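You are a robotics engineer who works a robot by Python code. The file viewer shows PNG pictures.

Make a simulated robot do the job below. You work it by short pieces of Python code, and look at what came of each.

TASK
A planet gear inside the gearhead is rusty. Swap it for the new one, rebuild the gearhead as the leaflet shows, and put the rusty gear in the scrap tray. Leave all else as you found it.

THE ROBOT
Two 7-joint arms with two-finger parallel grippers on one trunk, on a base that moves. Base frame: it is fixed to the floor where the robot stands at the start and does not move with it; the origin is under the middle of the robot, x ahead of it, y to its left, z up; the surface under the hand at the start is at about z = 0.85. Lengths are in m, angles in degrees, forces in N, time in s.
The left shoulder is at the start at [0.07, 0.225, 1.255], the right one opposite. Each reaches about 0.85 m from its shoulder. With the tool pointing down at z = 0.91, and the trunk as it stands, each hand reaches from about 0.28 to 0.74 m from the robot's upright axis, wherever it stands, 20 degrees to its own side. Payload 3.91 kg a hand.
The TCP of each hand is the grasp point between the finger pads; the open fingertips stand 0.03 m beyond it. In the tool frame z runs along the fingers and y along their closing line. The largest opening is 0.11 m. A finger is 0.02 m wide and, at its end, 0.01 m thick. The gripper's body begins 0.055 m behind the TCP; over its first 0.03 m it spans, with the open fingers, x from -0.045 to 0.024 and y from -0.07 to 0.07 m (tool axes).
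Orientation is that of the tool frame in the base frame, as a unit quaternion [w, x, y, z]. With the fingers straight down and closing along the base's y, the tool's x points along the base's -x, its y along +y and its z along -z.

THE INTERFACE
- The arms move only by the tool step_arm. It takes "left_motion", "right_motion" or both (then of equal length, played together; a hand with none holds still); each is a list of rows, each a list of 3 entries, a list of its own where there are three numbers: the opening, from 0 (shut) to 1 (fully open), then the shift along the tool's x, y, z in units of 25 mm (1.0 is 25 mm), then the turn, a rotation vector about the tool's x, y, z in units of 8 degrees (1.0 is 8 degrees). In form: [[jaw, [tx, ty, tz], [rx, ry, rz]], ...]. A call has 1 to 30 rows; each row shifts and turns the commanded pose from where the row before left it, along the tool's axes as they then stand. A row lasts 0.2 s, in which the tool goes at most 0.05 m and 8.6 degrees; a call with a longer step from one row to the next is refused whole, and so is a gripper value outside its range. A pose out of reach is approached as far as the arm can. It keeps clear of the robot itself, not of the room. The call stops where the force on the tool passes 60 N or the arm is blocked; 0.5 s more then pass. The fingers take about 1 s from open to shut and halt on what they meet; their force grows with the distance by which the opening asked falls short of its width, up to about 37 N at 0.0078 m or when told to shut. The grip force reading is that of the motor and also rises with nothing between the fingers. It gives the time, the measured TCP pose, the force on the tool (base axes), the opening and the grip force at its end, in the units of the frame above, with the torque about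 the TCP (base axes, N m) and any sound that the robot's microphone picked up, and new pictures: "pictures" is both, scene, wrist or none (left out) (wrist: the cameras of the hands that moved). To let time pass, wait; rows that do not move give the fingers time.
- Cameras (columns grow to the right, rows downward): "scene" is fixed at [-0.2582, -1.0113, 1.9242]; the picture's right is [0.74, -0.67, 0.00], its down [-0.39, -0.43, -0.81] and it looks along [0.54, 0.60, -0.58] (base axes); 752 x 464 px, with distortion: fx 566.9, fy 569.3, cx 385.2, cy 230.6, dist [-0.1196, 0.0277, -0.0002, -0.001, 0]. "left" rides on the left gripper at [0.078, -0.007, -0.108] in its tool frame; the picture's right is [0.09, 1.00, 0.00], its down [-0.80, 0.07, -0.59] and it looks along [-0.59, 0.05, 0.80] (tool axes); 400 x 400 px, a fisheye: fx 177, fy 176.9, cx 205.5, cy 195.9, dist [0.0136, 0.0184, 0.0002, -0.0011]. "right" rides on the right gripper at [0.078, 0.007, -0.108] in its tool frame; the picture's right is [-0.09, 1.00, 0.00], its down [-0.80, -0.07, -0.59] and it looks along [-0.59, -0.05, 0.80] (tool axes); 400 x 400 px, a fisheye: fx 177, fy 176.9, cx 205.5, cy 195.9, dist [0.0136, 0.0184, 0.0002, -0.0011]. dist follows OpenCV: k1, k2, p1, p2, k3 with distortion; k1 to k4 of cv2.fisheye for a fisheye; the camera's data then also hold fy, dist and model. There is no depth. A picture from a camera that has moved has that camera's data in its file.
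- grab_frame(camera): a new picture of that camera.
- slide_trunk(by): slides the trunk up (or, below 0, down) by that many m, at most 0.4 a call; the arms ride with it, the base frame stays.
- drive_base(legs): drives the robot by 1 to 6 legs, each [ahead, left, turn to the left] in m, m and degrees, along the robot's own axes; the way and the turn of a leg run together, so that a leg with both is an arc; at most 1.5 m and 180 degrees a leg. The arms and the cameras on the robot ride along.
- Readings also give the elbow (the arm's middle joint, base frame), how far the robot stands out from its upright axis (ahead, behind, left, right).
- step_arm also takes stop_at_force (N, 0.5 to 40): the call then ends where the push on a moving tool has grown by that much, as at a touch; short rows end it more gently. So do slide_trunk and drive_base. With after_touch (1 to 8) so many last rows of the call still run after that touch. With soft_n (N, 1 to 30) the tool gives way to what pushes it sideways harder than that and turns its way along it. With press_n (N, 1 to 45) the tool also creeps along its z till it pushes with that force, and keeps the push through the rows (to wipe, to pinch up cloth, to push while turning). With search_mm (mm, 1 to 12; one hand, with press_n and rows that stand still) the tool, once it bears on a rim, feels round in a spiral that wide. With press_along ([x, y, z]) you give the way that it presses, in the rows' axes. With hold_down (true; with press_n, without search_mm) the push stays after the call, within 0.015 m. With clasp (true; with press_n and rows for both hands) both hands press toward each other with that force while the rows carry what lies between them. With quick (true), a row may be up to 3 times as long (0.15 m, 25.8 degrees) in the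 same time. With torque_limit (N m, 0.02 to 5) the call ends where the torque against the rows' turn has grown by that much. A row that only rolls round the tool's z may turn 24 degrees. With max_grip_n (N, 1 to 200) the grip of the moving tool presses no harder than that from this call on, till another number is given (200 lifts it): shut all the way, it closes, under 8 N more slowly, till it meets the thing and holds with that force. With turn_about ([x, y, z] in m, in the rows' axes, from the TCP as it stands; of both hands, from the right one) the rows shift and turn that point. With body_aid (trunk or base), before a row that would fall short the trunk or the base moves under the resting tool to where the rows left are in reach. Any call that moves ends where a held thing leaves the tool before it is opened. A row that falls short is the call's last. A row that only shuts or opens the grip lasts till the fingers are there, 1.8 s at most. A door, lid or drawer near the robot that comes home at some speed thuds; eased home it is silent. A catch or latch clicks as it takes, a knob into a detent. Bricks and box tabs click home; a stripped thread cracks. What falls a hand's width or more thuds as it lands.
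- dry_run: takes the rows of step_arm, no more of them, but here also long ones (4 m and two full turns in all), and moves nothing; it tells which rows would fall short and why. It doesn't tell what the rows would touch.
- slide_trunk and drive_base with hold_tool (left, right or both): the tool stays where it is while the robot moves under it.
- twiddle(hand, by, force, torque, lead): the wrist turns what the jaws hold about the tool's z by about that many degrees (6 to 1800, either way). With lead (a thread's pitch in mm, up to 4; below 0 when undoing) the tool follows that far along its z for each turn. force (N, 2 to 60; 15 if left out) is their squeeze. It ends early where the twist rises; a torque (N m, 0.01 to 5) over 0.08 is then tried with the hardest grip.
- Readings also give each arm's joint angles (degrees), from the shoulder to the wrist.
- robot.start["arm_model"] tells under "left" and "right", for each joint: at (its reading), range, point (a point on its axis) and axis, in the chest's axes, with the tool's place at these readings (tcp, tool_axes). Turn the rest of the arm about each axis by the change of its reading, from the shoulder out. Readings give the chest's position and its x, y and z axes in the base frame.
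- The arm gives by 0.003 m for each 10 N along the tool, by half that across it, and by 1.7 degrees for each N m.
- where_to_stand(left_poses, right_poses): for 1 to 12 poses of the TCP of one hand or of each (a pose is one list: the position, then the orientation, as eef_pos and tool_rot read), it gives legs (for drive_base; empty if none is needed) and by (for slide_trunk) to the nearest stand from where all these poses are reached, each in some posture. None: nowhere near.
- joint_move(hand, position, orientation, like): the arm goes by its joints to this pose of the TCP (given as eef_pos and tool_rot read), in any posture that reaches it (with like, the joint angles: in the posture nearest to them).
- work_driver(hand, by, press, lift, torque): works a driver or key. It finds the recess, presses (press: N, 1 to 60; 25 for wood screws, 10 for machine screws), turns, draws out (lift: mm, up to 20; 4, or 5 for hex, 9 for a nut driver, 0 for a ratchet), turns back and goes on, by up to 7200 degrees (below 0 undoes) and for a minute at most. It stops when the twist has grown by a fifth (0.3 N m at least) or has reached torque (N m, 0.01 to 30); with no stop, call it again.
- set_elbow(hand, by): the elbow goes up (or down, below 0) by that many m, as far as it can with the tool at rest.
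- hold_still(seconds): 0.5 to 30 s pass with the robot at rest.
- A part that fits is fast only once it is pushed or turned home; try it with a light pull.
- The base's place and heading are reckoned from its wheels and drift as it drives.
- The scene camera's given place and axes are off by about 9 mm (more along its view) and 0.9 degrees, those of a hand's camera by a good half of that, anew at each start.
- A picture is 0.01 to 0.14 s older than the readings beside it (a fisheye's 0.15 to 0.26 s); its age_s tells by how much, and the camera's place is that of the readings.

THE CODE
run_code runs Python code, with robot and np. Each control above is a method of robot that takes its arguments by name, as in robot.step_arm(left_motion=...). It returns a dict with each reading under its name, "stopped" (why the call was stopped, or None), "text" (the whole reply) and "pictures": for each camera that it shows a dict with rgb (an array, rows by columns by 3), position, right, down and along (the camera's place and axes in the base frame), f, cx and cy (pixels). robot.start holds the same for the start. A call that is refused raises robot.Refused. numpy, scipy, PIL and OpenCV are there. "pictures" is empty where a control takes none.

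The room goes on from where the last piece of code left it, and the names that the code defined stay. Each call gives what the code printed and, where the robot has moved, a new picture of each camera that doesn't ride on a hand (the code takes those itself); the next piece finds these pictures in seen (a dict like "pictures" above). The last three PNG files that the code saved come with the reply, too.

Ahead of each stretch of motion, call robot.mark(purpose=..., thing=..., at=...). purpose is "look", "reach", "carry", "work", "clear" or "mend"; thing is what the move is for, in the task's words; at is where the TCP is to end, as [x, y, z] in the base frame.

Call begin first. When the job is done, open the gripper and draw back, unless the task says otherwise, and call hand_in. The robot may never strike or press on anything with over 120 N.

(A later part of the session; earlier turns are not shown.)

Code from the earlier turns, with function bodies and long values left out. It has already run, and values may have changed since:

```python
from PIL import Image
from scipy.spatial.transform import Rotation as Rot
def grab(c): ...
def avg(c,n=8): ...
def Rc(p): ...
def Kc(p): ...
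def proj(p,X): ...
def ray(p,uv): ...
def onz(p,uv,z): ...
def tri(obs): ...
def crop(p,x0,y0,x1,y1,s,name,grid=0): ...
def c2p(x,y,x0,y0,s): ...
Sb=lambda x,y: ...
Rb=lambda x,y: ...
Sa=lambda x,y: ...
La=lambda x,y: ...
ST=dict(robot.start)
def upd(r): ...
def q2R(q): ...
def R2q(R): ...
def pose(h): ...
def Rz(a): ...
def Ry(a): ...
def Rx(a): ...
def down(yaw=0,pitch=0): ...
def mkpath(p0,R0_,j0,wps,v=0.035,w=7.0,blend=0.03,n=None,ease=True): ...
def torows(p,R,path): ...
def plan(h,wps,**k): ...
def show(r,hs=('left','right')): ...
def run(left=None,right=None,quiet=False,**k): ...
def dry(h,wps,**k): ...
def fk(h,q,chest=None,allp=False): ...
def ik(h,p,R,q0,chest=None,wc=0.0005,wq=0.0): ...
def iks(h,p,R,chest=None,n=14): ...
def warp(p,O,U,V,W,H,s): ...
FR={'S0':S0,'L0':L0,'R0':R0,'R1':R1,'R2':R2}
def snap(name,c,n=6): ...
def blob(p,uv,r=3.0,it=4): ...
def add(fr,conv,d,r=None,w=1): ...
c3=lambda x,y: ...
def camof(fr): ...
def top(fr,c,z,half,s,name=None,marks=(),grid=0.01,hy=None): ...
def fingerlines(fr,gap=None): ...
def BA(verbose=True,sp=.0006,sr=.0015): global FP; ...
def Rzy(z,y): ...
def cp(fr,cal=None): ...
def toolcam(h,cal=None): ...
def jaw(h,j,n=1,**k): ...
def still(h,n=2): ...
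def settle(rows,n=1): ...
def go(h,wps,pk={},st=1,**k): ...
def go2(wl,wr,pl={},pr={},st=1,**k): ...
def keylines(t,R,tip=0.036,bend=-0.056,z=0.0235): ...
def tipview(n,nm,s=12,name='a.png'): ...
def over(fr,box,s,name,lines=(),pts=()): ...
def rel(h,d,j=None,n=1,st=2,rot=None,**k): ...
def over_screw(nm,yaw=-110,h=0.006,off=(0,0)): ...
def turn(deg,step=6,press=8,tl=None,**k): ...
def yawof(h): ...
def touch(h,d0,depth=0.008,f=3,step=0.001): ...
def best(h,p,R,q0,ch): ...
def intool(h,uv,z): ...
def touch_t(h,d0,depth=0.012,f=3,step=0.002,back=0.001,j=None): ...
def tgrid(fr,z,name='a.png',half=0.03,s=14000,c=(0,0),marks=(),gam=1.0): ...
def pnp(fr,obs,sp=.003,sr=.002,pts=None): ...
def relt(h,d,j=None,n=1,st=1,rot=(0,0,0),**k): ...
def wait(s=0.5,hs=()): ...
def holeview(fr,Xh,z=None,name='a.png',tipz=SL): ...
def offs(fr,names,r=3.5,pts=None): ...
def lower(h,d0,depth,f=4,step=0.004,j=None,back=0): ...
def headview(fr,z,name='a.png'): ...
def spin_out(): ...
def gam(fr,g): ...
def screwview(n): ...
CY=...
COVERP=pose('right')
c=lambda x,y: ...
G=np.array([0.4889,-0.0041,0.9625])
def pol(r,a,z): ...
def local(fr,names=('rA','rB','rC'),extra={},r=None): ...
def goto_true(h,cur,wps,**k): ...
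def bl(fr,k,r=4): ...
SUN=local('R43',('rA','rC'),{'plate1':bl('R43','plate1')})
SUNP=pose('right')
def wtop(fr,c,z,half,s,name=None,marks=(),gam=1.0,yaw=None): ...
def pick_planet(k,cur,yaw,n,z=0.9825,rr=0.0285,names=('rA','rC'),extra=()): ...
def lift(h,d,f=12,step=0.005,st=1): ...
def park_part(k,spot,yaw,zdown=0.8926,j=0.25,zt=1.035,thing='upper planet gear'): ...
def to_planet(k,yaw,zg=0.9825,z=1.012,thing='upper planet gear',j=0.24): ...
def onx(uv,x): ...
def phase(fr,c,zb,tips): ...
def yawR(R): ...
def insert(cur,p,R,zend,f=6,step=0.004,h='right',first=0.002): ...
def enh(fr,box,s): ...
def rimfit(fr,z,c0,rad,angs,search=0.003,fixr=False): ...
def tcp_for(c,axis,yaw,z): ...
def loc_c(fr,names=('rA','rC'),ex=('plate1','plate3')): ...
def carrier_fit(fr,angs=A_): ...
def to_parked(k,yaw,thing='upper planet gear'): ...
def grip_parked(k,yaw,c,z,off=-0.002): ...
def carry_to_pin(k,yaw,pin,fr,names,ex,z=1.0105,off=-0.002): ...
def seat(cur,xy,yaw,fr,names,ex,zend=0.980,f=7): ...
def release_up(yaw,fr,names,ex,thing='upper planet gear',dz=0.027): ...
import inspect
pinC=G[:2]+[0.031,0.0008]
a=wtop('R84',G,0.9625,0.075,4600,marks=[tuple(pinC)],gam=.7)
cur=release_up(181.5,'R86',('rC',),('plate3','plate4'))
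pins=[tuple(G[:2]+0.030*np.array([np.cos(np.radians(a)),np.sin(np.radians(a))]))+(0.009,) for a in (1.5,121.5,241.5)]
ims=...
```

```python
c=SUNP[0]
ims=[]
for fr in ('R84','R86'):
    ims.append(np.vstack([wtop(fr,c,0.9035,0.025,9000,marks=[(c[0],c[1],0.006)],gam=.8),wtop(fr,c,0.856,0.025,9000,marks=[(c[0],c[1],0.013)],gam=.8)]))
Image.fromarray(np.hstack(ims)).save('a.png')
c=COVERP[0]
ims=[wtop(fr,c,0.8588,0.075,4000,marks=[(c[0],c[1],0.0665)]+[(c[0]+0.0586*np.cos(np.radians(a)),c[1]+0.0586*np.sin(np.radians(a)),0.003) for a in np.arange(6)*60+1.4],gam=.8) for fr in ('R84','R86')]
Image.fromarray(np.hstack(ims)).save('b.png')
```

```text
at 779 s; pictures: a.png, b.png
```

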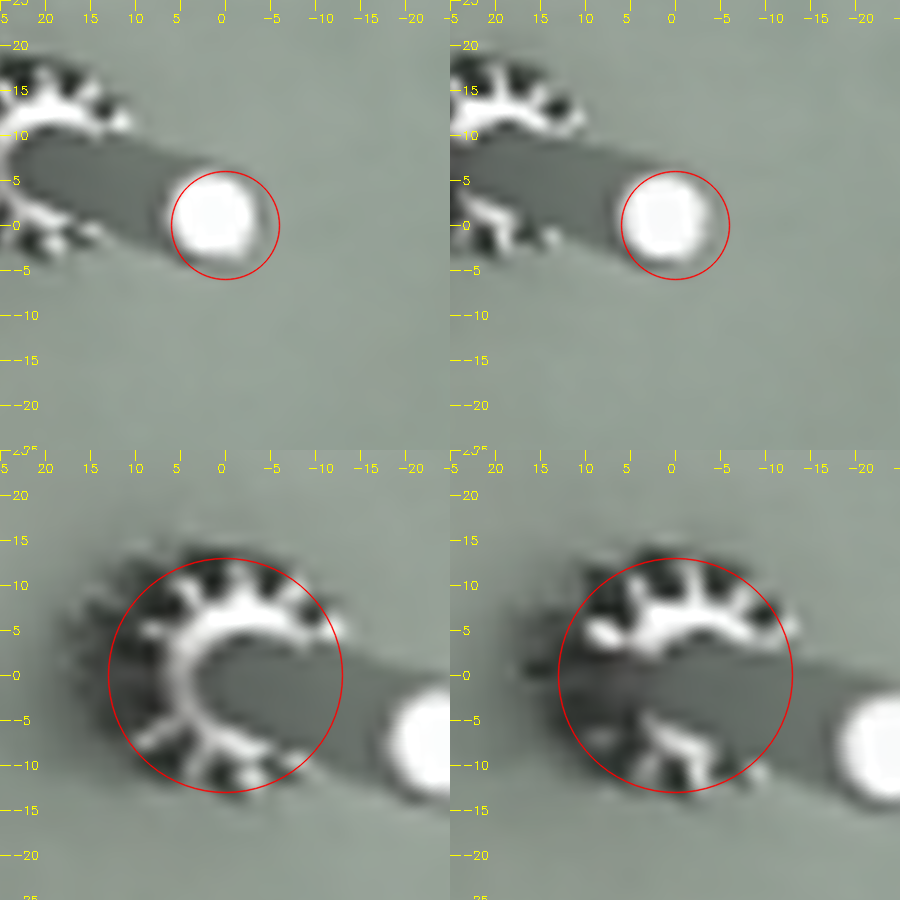

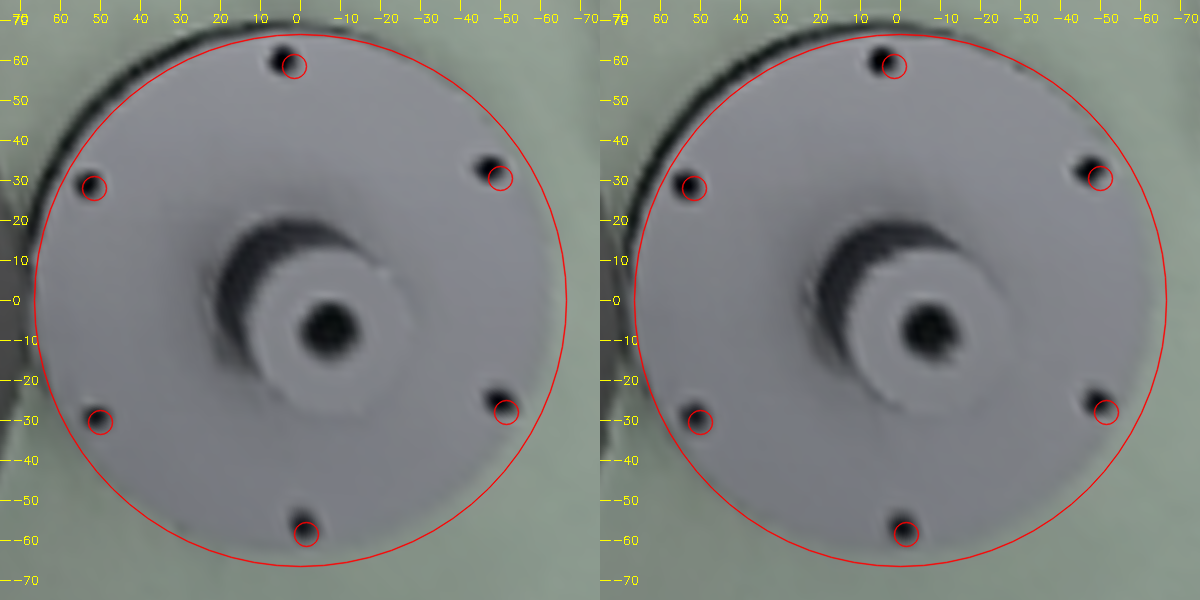

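```python
t,R=pose('right');p=SUNP[0]+[0.0005,0.0005,0.030]
robot.mark(purpose='reach',thing='sun shaft',at=SUNP[0].tolist())
r=go('right',[([t[0]+0.002,t[1]-0.005,1.03],down(175),0.2),([p[0],p[1],1.02],down(CY),0.28),(p,down(CY),0.28)],pk=dict(blend=0.03),st=0);wait()
snap('R87','right',12);t,R=pose('right');zt=t[2]-0.9035
Image.fromarray(np.hstack([tgrid('R87',zt,None,half=0.025,s=14000,marks=[(0,0,0.006)],gam=.8),tgrid('R87',zt+0.0535,None,half=0.025,s=14000,marks=[(0,0,0.014)],gam=.8)])).save('a.png');print(zt)
```

```text
t 782.2 stopped: None
  right [ 0.5536 -0.1291  0.9409] z [ 0. -0. -1.] y [-0.853 -0.522  0.   ] gap 0.0303 grip 0.1 F [-0.3, 0.1, -0.2] T [-0.02, -0.02, 0.01] J [86.6, 19.0, -115.6, 69.0, -63.7, 6.1, 20.8]
   > right joints allow a turn about the tool's z of: [170.0, -210.0]
0.03749999999999998
at 783 s; pictures: scene, a.png
```

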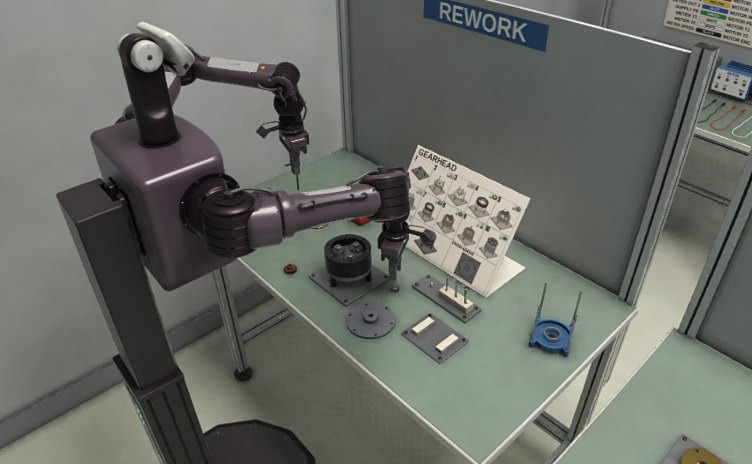

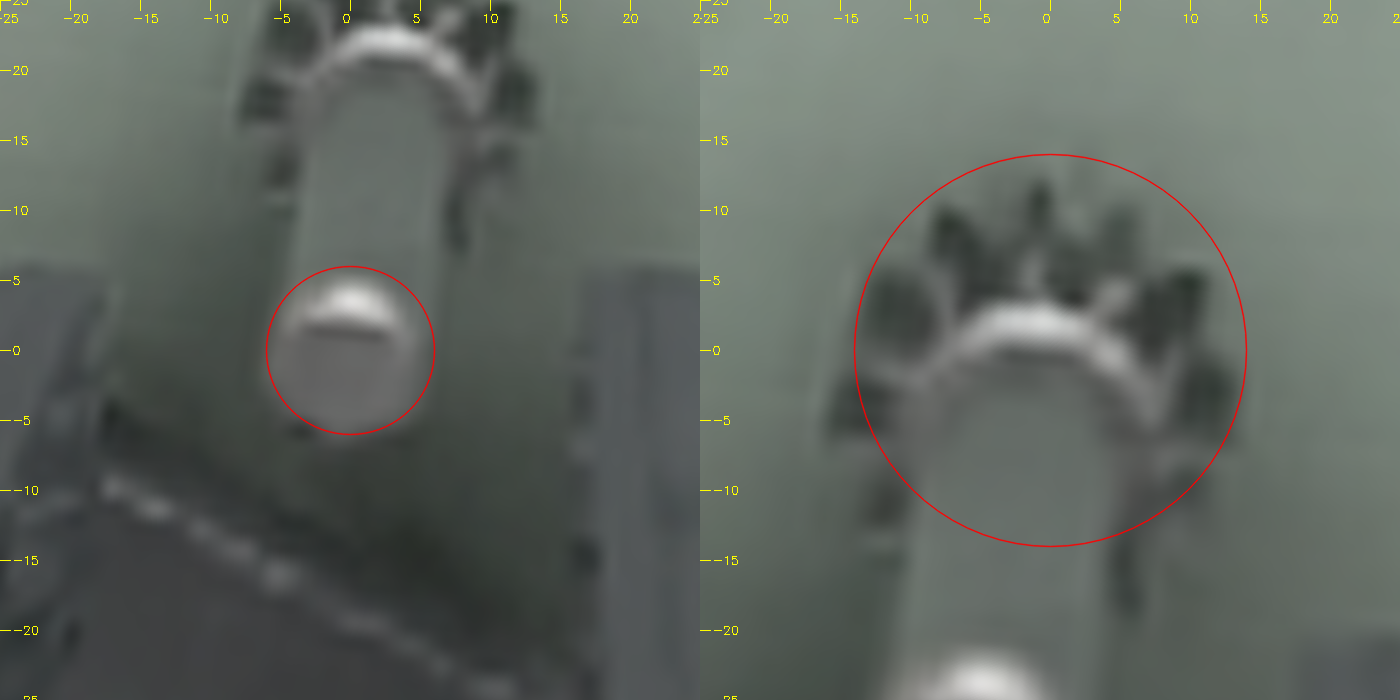

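```python
t,R=pose('right');p=t+R.apply([-0.0003,-0.0003,0]);p[2]=0.9106
r=go('right',[(p,down(CY),0.19)],pk=dict(v=0.01),st=0,quiet=True);print(r['right_ft_force'])
r=jaw('right',0,max_grip_n=30,quiet=True);print('gap',ST['right_finger_gap'],pose('right')[0])
snap('R88','right',12)
assert 0.009<ST['right_finger_gap']<0.013
t,R=pose('right');p=np.array([0.4872,-0.0048,1.026])
robot.mark(purpose='carry',thing='sun shaft',at=SUN[0].tolist())
r=go('right',[([t[0],t[1],1.05],R,0),(p+[0.002,-0.004,0.026],down(CY),0),(p,down(CY),0)],pk=dict(blend=0.02),st=0);wait()
cur=loc_c('R89');print(cur[0].round(4),yawR(cur[1]))
ims=[np.hstack([tgrid(fr,z,None,half=0.025,s=9000,marks=[(0.0,0,r)],gam=.7) for fr in ('R88','R89','R43')]) for z,r in ((0.007,0.006),(0.050,0.012))]
Image.fromarray(np.vstack(ims)).save('a.png')
print(FR['R43']['true'][0] if 'true' in FR['R43'] else None)
Image.fromarray(np.hstack([wtop('R89',G,0.949,0.06,5800,gam=.7),wtop('R42',G,0.949,0.06,5800,gam=.7) if 'true' in FR['R42'] else wtop('R43',G,0.949,0.06,5800,gam=.7)])).save('b.png')
```

```text
[-0.5, 0.4, -0.3]
gap 0.011 [ 0.5545 -0.1283  0.91  ]
t 787.3 stopped: None
  right [ 0.488  -0.0026  1.0254] z [-0.005 -0.002 -1.   ] y [-0.856 -0.518  0.005] gap 0.0109 grip 26.0 F [0.2, -0.5, -1.5] T [0.01, 0.02, -0.01] J [97.2, 8.2, -113.2, 83.5, -68.8, 9.5, 44.3]
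   > right joints allow a turn about the tool's z of: [130.0, -240.0]
R89 d(mm,mrad) [ 0.6  0.3 -0.8 -0.4  0.6 -0.1] res [-0.1  0.1 -0.  -0.1  0.2 -0.1  0.1  0.1]
[ 0.4873 -0.003   1.0246] 121.18
[ 0.48861318 -0.00480214  1.00006378]
at 788 s; pictures: scene, a.png, b.png
```

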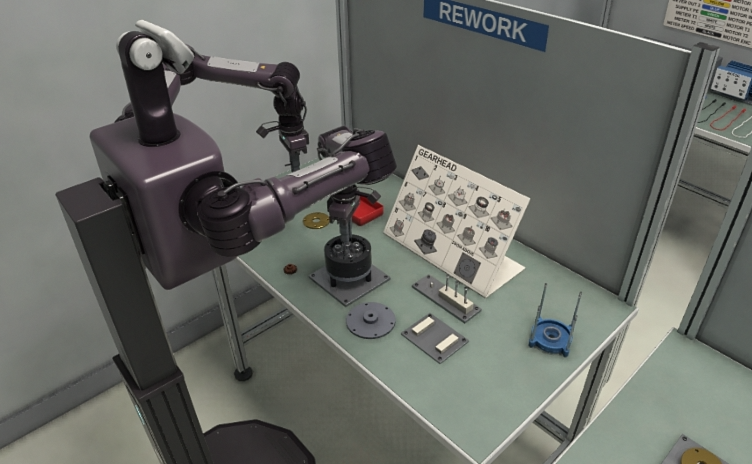

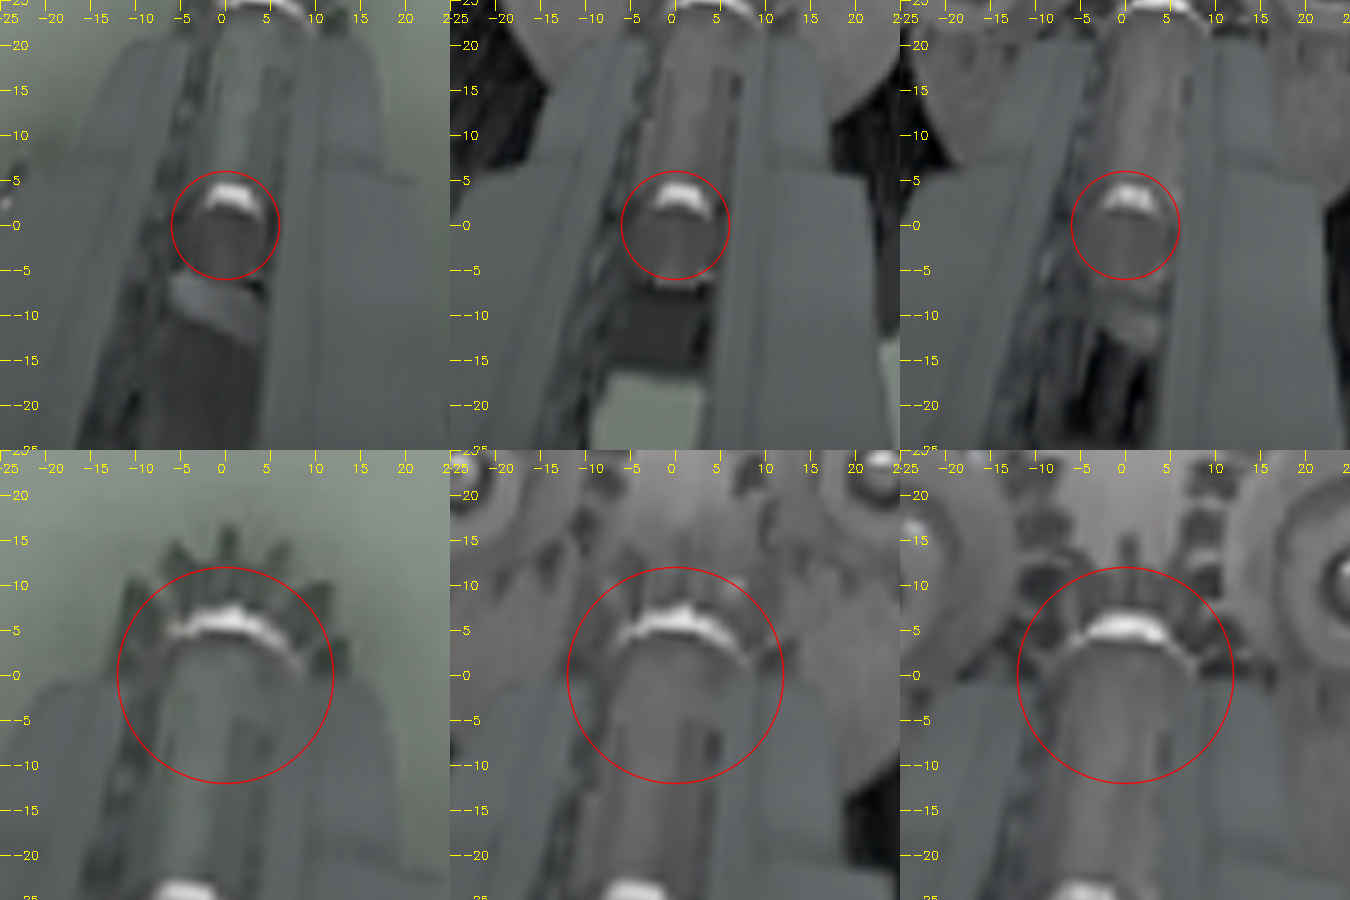

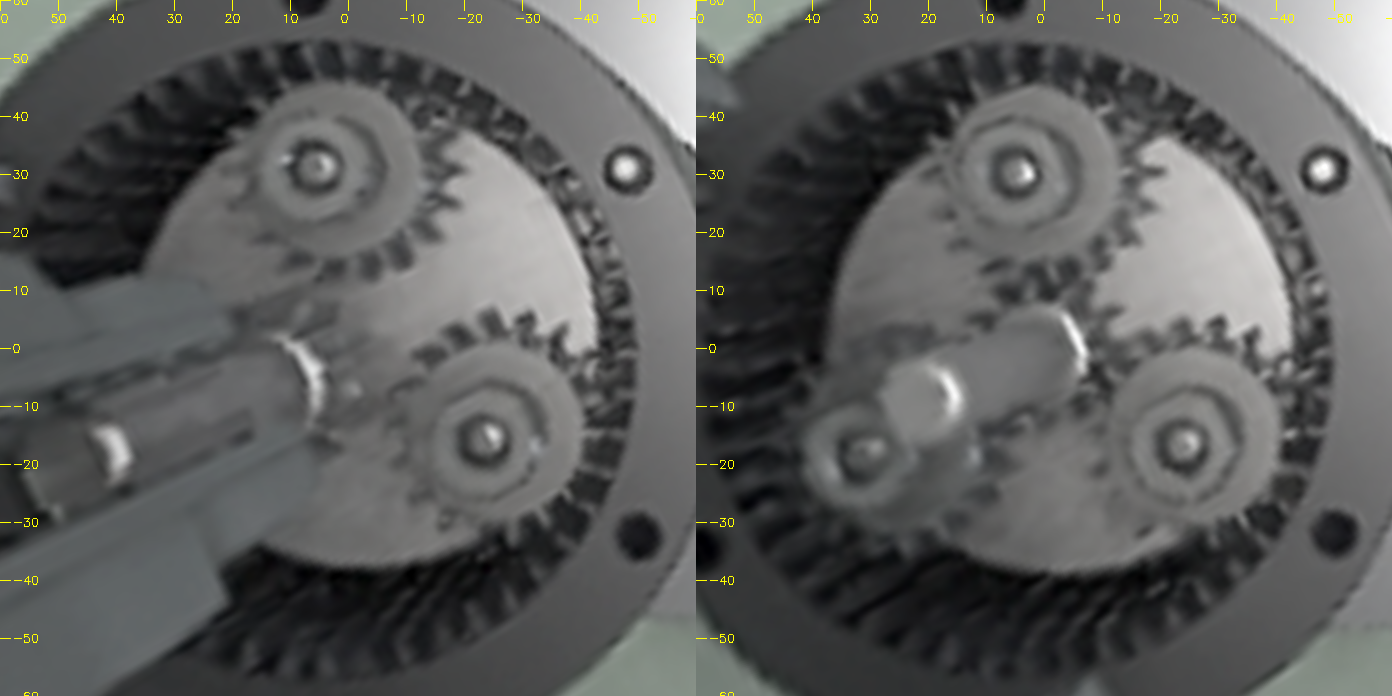

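```python
cur=seat(cur,[0.4890,-0.0044],121.3,'R90',('rA','rC'),('plate1','plate3'),zend=0.9975,f=5)
Image.fromarray(np.hstack([wtop('R90',G,0.949,0.06,5800,gam=.7),wtop('R43',G,0.949,0.06,5800,gam=.7)])).save('b.png')
```

```text
t 791.1 stopped: stopped in row 13 (right hand): the force on the tool changed by as much as was asked; the commanded pose now lies on the row's line, as far along as the tool got
  right [ 0.4887 -0.005   1.0007] z [-0.003 -0.005 -1.   ] y [-0.851 -0.525  0.005] gap 0.0109 grip 25.7 F [-0.1, -0.7, -0.6] T [0.05, 0.06, 0.0] J [94.6, 7.3, -114.7, 81.1, -67.1, 7.9, 42.8]
   > right joints allow a turn about the tool's z of: [140.0, -230.0]
   > stopped in row 13 (right hand): the force on the tool changed by as much as was asked; the commanded pose now lies on the row's line, as far along as the tool got
R90 d(mm,mrad) [ 1.5 -0.2 -0.6 -0.9  0.8 -0.8] res [-0.2  0.2 -0.  -0.2  0.2 -0.1  0.1 -0.1]
true [ 0.4903 -0.0051  1.0001] 121.64 [-0.11, 0.2, -0.59] [0.0, 0.02, 0.0]
at 792 s; pictures: scene, b.png
```

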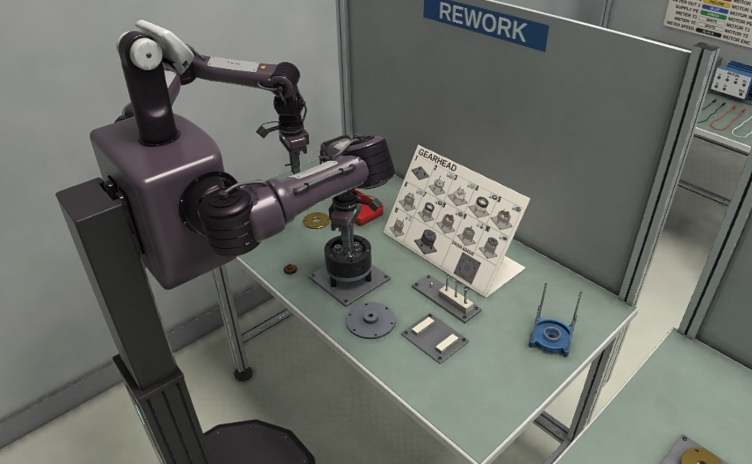

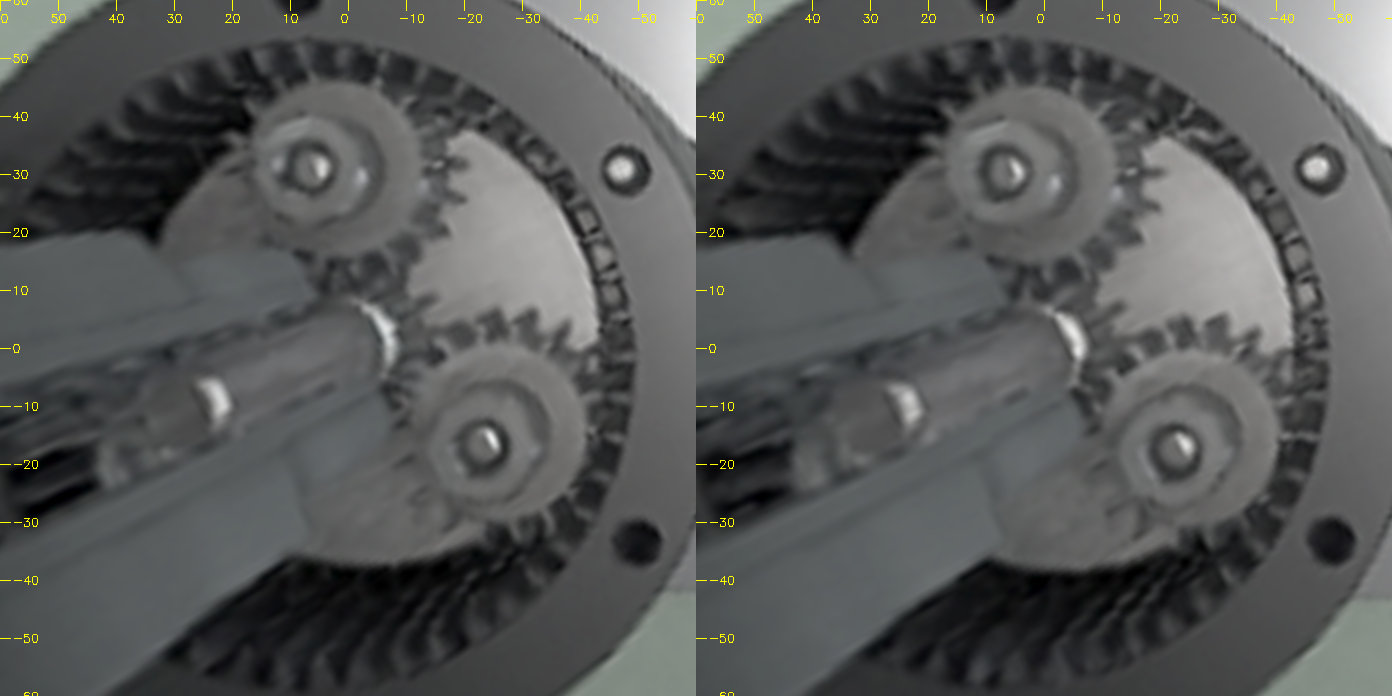

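```python
t,R=pose('right')
robot.mark(purpose='clear',thing='sun shaft',at=[t[0],t[1],1.04])
r=jaw('right',0.2,quiet=True)
r=go('right',[(t+[-0.001,0.0005,0.02],R,0.3),(t+[-0.001,0.0005,0.04],R,0.55)],pk=dict(v=0.018),st=0,quiet=True);wait()
cur=loc_c('R91');print(cur[0].round(4),yawR(cur[1]))
Image.fromarray(np.hstack([wtop(fr,G,0.949,0.06,5800,gam=.7) for fr in ('R91','R42')])).save('b.png')
Image.fromarray(np.hstack([wtop(fr,G,0.9936,0.02,15000,gam=.8,marks=[(G[0],G[1],0.006)]) for fr in ('R91','R42')])).save('a.png')
for fr in ('R37','R38','R39','R40','R41'):
    if fr in FR: print(fr,FR[fr]['tcp'][0].round(4),yawR(FR[fr]['tcp'][1]),FR[fr]['gap'],FR[fr]['true'][0].round(4) if 'true' in FR[fr] else None)
```

```text
R91 d(mm,mrad) [ 0.8  0.6 -0.9  0.   0.9 -0.4] res [-0.1  0.1 -0.  -0.2  0.3  0.  -0.   0.2]
[ 0.4889 -0.0046  1.039 ] 121.57
R37 [ 0.6311 -0.2479  0.9972] 180.0 0.0083 None
R38 [ 0.4896 -0.0052  1.0253] 121.18 0.0557 None
R39 [ 0.4885 -0.0028  1.0049] 121.08 0.0382 None
R40 [ 0.4886 -0.0033  1.0481] 121.75 0.0382 None
R41 [ 0.4237 -0.1778  0.8918] 121.18 0.0382 None
at 794 s; pictures: scene, b.png, a.png
```

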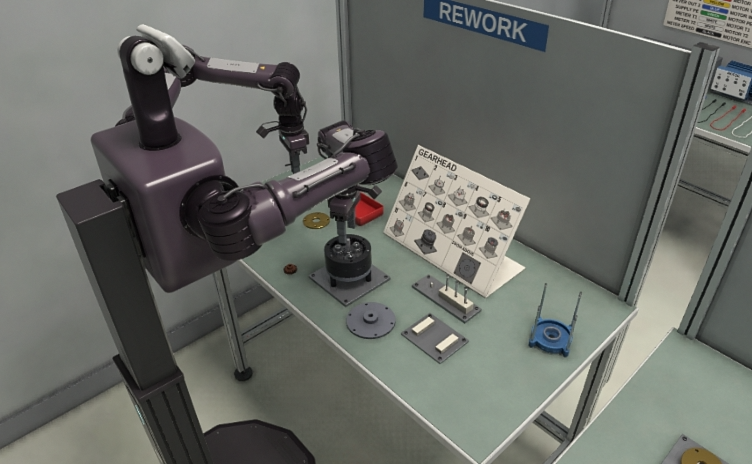

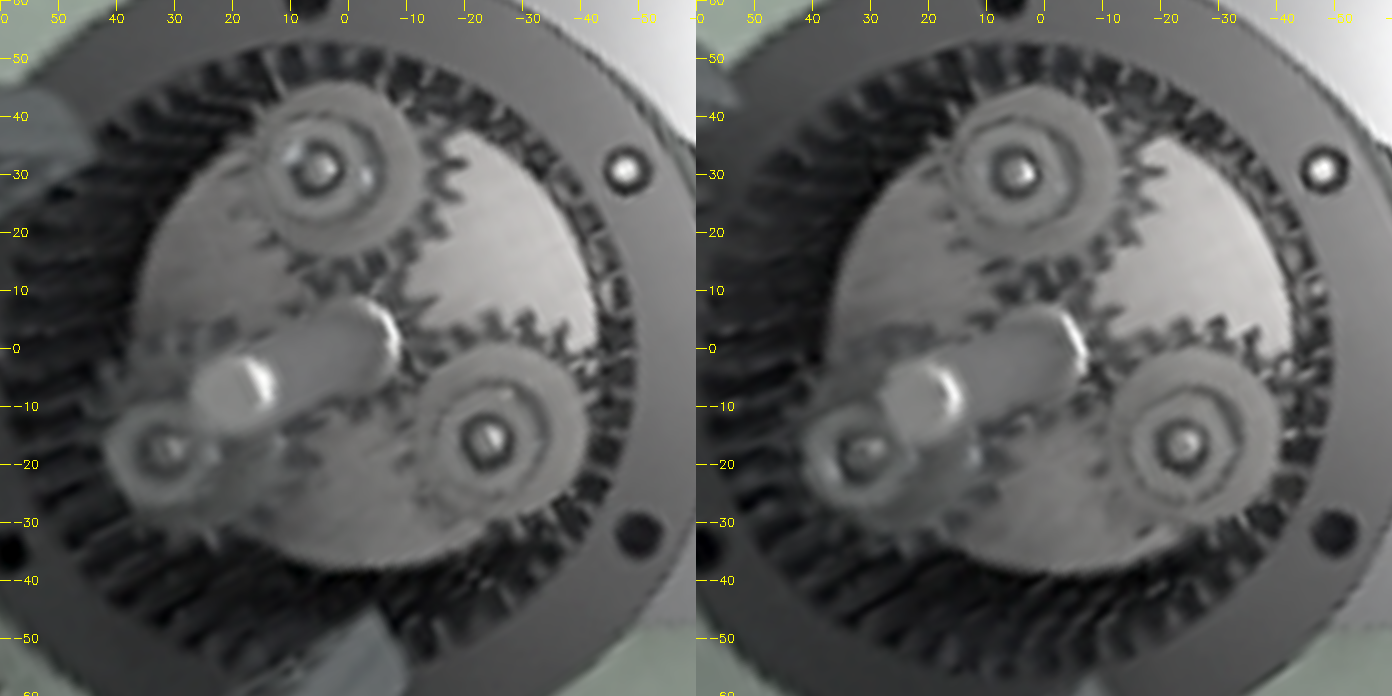

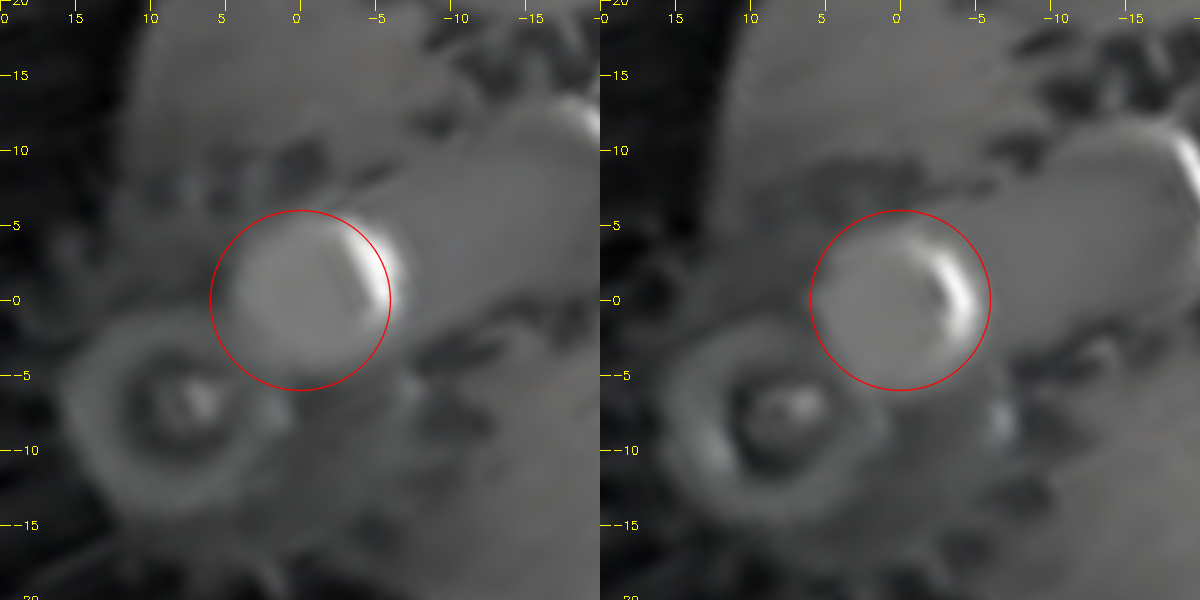

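```python
t,R=pose('right');p=COVERP[0]+[0.0,0.0008,0.024]
robot.mark(purpose='reach',thing='cover',at=COVERP[0].tolist())
r=go('right',[([p[0]+0.005,p[1]+0.012,1.035],down(CY),0.52),(p,down(CY),0.52)],pk=dict(blend=0.04),st=0);wait()
snap('R92','right',12);t,R=pose('right');zt=t[2]-0.8588
hs=[(0.0586*np.cos(np.radians(a)),0.0586*np.sin(np.radians(a)),0.003) for a in np.arange(6)*60]
Image.fromarray(np.hstack([tgrid('R92',zt,None,half=0.075,s=4600,marks=[(0,0,0.02),(0,0,0.0665)]+hs,gam=.8),tgrid('R39',0.033,None,half=0.075,s=4600,marks=[(0,0,0.02),(0,0,0.0665)]+hs,gam=.8)])).save('a.png');print(zt)
def coverfit(fr,zt,angs=(0,60,-60),c=(0,0)):
    tc=toolcam('right');P=[];M=[]
    for a in angs:
        m=0.0586*np.array([np.cos(np.radians(a)),np.sin(np.radians(a))]);X=np.r_[m+c,zt];u=proj(tc,X);rr=0.0033/np.linalg.norm(X-tc['position'])*177+1
        u=blob(FR[fr],blob(FR[fr],u,rr+1.5,5),rr,6);P.append(u);M.append(m)
    from scipy.optimize import least_squares
    def res(x):
        ca,sa=np.cos(x[3]),np.sin(x[3])
        return np.concatenate([proj(tc,np.array([x[0]+ca*m[0]-sa*m[1],x[1]+sa*m[0]+ca*m[1],x[2]]))-u for m,u in zip(M,P)])
    s=least_squares(res,[c[0],c[1],zt,0]);print(fr,'centre mm',(s.x[:3]*1000).round(1),'rot',np.degrees(s.x[3]).round(2),'res',s.fun.round(2));return s.x
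coverfit('R92',zt);coverfit('R41',0.033);coverfit('R40',0.033)
```

```text
t 797.0 stopped: None
  right [ 0.4257 -0.1768  0.9172] z [-0.002 -0.003 -1.   ] y [-0.852 -0.524  0.003] gap 0.0575 grip 0.1 F [0.0, -0.2, 0.1] T [0.0, 0.0, 0.01] J [89.0, 37.1, -123.5, 101.6, -56.6, -7.3, 30.9]
   > right joints allow a turn about the tool's z of: [150.0, -210.0]
0.056599999999999984
R92 centre mm [-0.4  0.4 57.5] rot -0.58 res [-0.05 -0.04  0.01  0.04  0.04  0.  ]
R41 centre mm [-0.1  0.3 32.1] rot -1.04 res [ 0.03 -0.17 -0.08  0.08  0.05  0.11]
R40 centre mm [ 0.   0.2 31.5] rot -0.87 res [-0.27  0.04  0.16  0.09  0.15 -0.15]
at 798 s; pictures: scene, a.png
```

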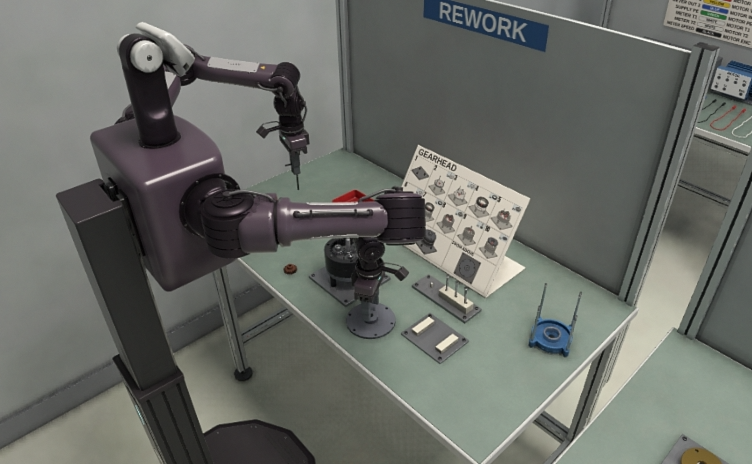

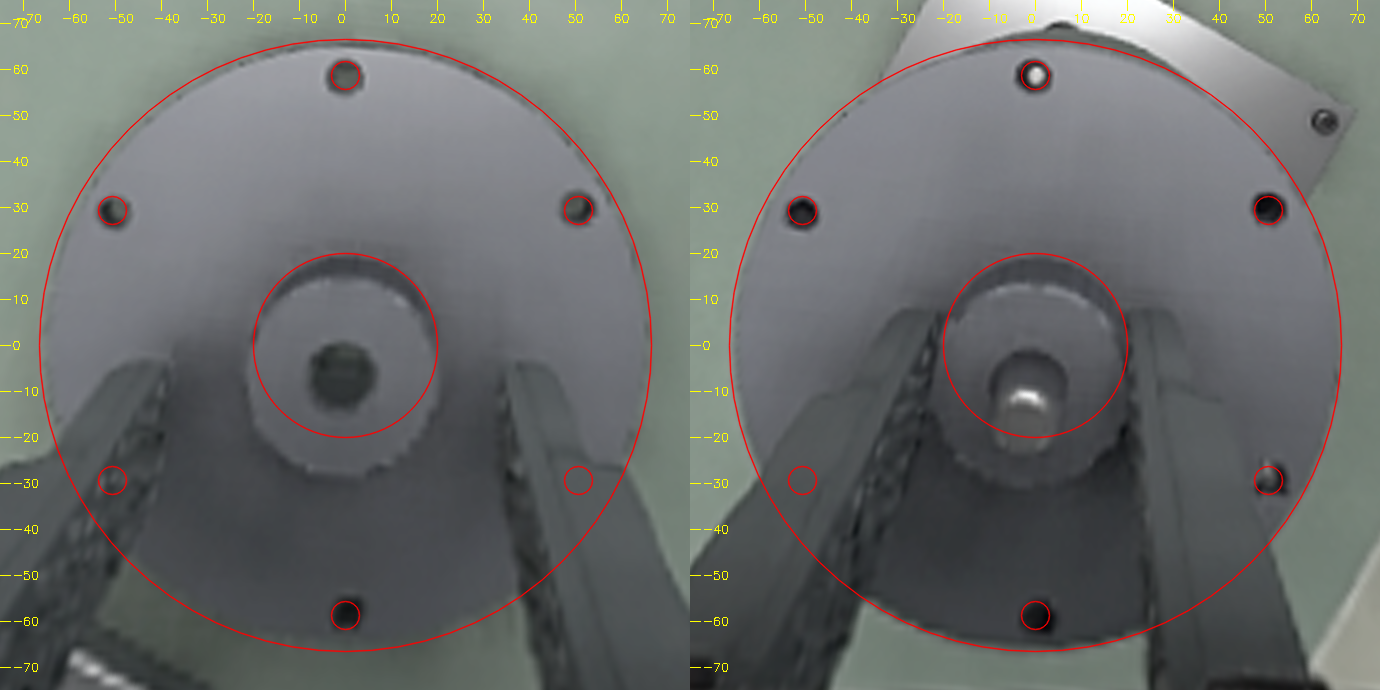

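```python
t,R=pose('right');p=t+R.apply([-0.0003,0.0003,0]);p[2]=t[2]-0.0250
r=go('right',[(p,down(CY),0.45)],pk=dict(v=0.01),st=0,quiet=True);print(r['right_ft_force'])
r=jaw('right',0,max_grip_n=200,quiet=True);print('gap',ST['right_finger_gap'],pose('right')[0],ST['right_ft_force'])
snap('R93','right',12);coverfit('R93',0.032)
assert 0.036<ST['right_finger_gap']<0.041
t,R=pose('right');p=np.array([0.4882,-0.0048,1.0385])
robot.mark(purpose='carry',thing='cover',at=[0.4889,-0.0041,1.004])
r=go('right',[([t[0],t[1],1.06],R,0),(p+[-0.002,-0.004,0.02],down(CY),0),(p,down(CY),0)],pk=dict(blend=0.02,v=0.035),st=0);wait()
snap('R94','right',12);coverfit('R94',0.032)
Image.fromarray(np.hstack([np.array(Image.fromarray(FR[f]['rgb'][:260,60:340]).resize((700,650),Image.BICUBIC)) for f in ('R94','R40')])).save('a.png')
print(ST['right_mean force'])
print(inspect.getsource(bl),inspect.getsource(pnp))
```

```text
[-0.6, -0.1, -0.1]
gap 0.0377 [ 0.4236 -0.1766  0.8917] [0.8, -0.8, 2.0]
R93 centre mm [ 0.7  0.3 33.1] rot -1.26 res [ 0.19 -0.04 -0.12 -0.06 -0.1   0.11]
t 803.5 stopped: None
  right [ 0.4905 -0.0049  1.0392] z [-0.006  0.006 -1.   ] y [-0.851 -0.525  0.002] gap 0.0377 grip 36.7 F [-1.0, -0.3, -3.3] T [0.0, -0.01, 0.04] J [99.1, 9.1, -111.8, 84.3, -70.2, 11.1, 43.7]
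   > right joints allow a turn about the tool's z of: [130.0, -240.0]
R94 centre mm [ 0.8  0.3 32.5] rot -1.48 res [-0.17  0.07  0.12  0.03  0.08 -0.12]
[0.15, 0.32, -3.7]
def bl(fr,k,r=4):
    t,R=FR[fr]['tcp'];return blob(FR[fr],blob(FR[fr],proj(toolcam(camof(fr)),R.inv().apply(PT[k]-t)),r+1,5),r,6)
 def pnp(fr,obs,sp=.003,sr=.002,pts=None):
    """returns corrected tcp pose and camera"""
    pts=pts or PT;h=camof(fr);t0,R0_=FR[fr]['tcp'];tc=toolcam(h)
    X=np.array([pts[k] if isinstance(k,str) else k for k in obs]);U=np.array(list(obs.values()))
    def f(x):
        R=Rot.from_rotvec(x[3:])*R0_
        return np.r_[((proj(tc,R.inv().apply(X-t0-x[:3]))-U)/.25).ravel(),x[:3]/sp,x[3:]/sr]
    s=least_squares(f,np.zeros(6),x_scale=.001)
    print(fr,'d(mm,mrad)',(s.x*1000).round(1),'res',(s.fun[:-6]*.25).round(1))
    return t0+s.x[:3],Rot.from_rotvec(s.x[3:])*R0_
at 804 s; pictures: scene, a.png
```

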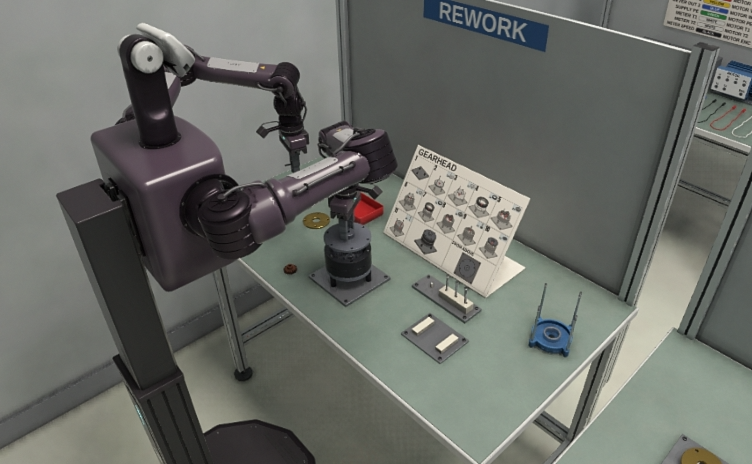

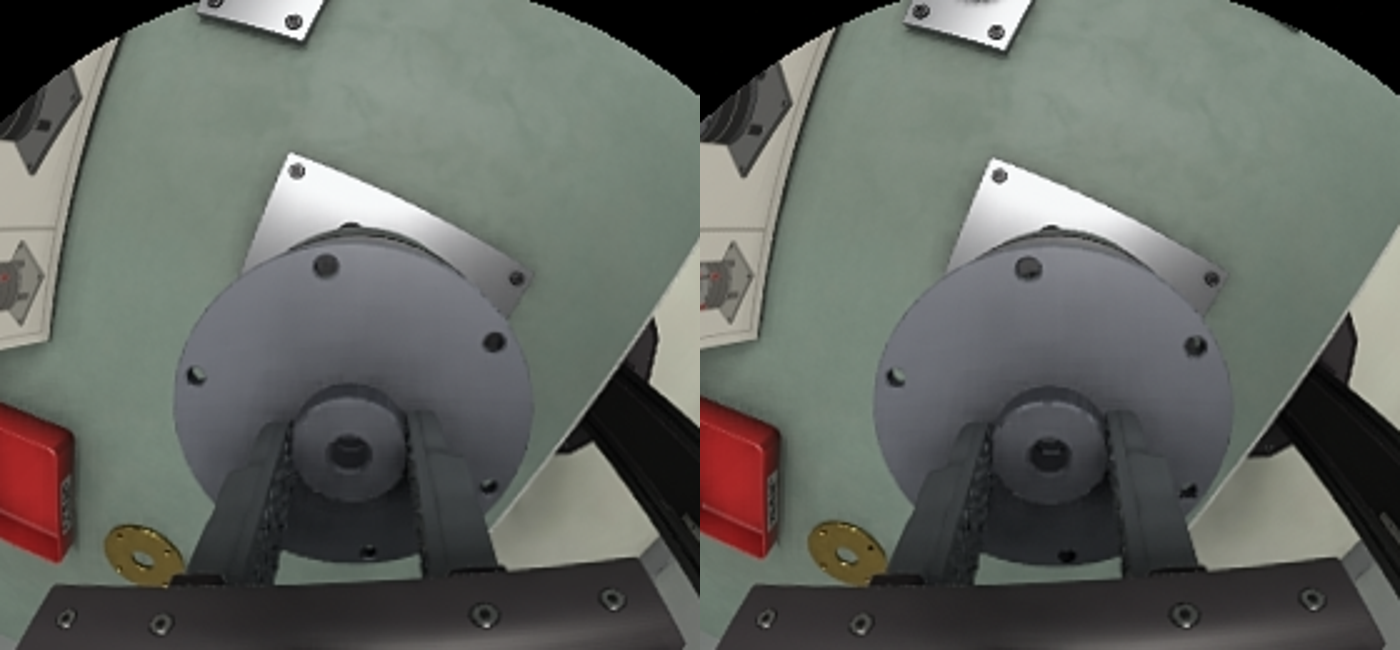

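```python
def loc_p(fr,ex=('plate1','plate3')):
    out=pnp(fr,{e:bl(fr,e) for e in ex},sp=.003,sr=.002);return out
for fr in ('R39','R40','R91','R90','R94'):
    for ex in (('plate1','plate3'),):
        t,R=loc_p(fr,ex);print('  ',fr,t.round(4),yawR(R),R.as_matrix()[:,2].round(4),'reading',FR[fr]['tcp'][0].round(4), FR[fr]['true'][0].round(4) if 'true' in FR[fr] else '')
for fr in ('R39','R40','R93','R94'):
    print(fr,[blob(FR[fr],blob(FR[fr],proj(toolcam('right'),np.array([0.0586*np.cos(np.radians(a)),0.0586*np.sin(np.radians(a)),0.0325])),7,5),5.5,6).round(2) for a in (0,60,-60,120,180)])
hs=[(0.0586*np.cos(np.radians(a)),0.0586*np.sin(np.radians(a)),0.003) for a in np.arange(6)*60]
Image.fromarray(np.hstack([tgrid(f,0.0325,None,half=0.075,s=4600,marks=[(0,0,0.02),(0,0,0.0665)]+hs,gam=.8) for f in ('R94','R40')])).save('a.png')
```

```text
R39 d(mm,mrad) [ 1.1 -1.5 -1.5 -0.  -0.1  0.8] res [ 0.  -0.1 -0.   0.1]
   R39 [ 0.4896 -0.0043  1.0034] 121.13 [ 0.0026 -0.0038 -1.    ] reading [ 0.4885 -0.0028  1.0049] 
R40 d(mm,mrad) [ 0.9 -0.7  0.3 -0.1 -0.1 -0.5] res [-0.   0.1  0.  -0.1]
   R40 [ 0.4895 -0.004   1.0484] 121.72 [ 0.0026 -0.0038 -1.    ] reading [ 0.4886 -0.0033  1.0481] 
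R91 d(mm,mrad) [ 0.4  0.7 -0.1  0.1 -0.   0.6] res [ 0.  -0.1 -0.   0.1]
   R91 [ 0.4885 -0.0045  1.0398] 121.62 [-0.0019 -0.0034 -1.    ] reading [ 0.4881 -0.0052  1.0399] [ 0.4889 -0.0046  1.039 ]
R90 d(mm,mrad) [ 1.1 -0.5 -0.1 -0.  -0.1  0.1] res [ 0. -0. -0.  0.]
   R90 [ 0.4899 -0.0054  1.0006] 121.7 [-0.0028 -0.0053 -1.    ] reading [ 0.4888 -0.0049  1.0007] [ 0.4903 -0.0051  1.0001]
R94 d(mm,mrad) [ 1.1  0.1 -0.7  0.  -0.1 -0. ] res [-0. -0.  0. -0.]
   R94 [ 0.4905 -0.0035  1.0381] 121.69 [-0.0069  0.0039 -1.    ] reading [ 0.4894 -0.0036  1.0388] 
R39 [array([190.33, 107.28]), array([257.81, 138.35]), array([137.92, 150.69]), array([255.04, 196.54]), array([206.76, 221.7 ])]
R40 [array([190.76, 107.22]), array([257.8, 138.4]), array([137.01, 151.43]), array([254.98, 196.39]), array([206.73, 222.15])]
R93 [array([189.91, 106.21]), array([257.48, 136.76]), array([137.67, 150.21]), array([255.06, 194.28]), array([206.89, 219.94])]
R94 [array([189.83, 106.15]), array([257.36, 136.59]), array([137.26, 150.72]), array([255.28, 194.68]), array([207.15, 220.53])]
at 804 s; pictures: a.png
```

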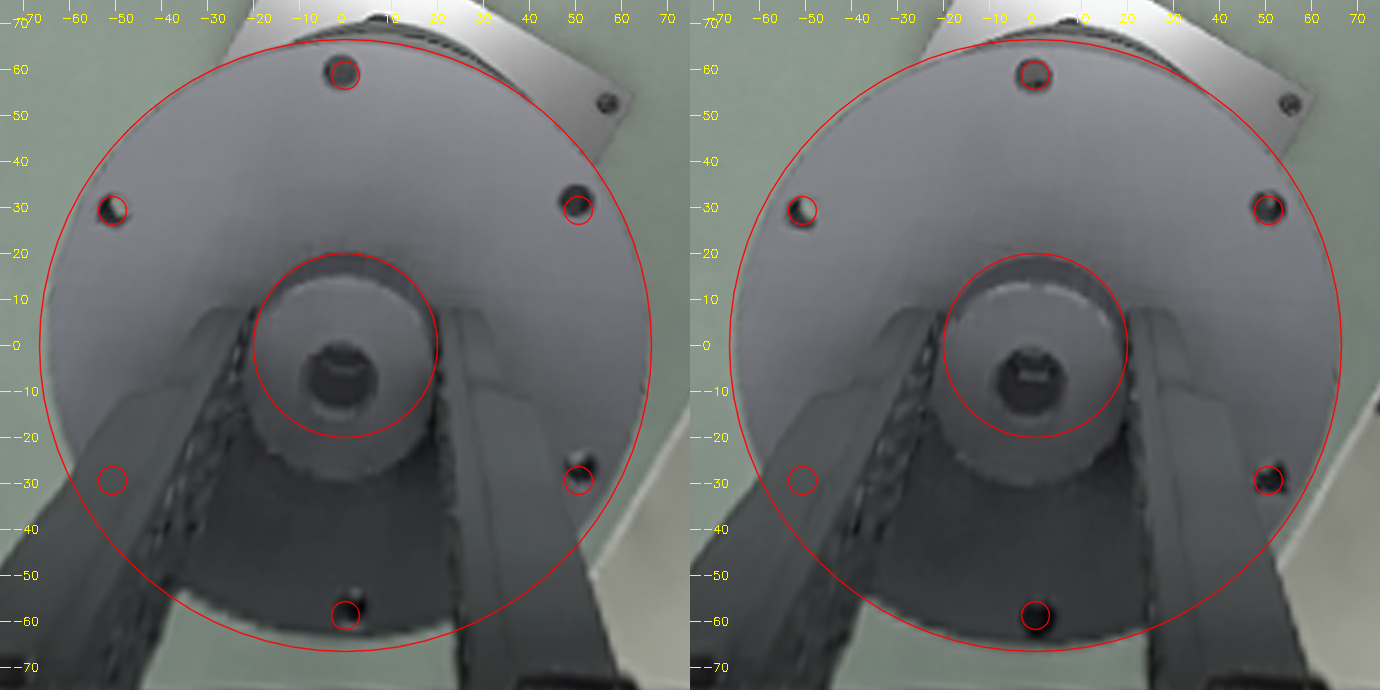

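```python
cur=loc_p('R94')
R=Rz(120.8-yawR(cur[1]))*cur[1];R=R*Rot.from_rotvec((R.inv()*down(120.8)).as_rotvec()*0.6)
r=insert(cur,np.array([0.4889,-0.0038,0]),R,1.0005,f=6,step=0.0025,first=0.0005);wait()
snap('R95','right',10);cur=loc_p('R95');print(cur[0].round(4),yawR(cur[1]),ST['right_mean force'],ST['right_wrist_torque'])
Image.fromarray(np.hstack([tgrid(f,0.0325,None,half=0.075,s=4600,marks=[(0,0,0.02),(0,0,0.0665)]+hs,gam=.8) for f in ('R95','R39')])).save('a.png')
```

```text
R94 d(mm,mrad) [ 1.1  0.1 -0.7  0.  -0.1 -0. ] res [-0. -0.  0. -0.]
t 807.7 stopped: stopped in row 16 (right hand): the force on the tool changed by as much as was asked; the commanded pose now lies on the row's line, as far along as the tool got
  right [ 0.4878 -0.0036  1.0035] z [ 0.003 -0.002 -1.   ] y [-0.862 -0.506 -0.002] gap 0.0377 grip 36.8 F [1.3, 1.1, -3.7] T [0.05, -0.06, -0.05] J [95.3, 8.1, -113.4, 82.6, -68.0, 7.7, 44.7]
   > right joints allow a turn about the tool's z of: [130.0, -240.0]
   > stopped in row 16 (right hand): the force on the tool changed by as much as was asked; the commanded pose now lies on the row's line, as far along as the tool got
R95 d(mm,mrad) [ 0.5 -0.2  0.6 -0.  -0.  -0.6] res [-0.   0.1  0.  -0.1]
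[ 0.4882 -0.0037  1.0041] 120.38 [1.11, -0.07, -3.03] [0.0, -0.08, -0.24]
at 808 s; pictures: scene, a.png
```

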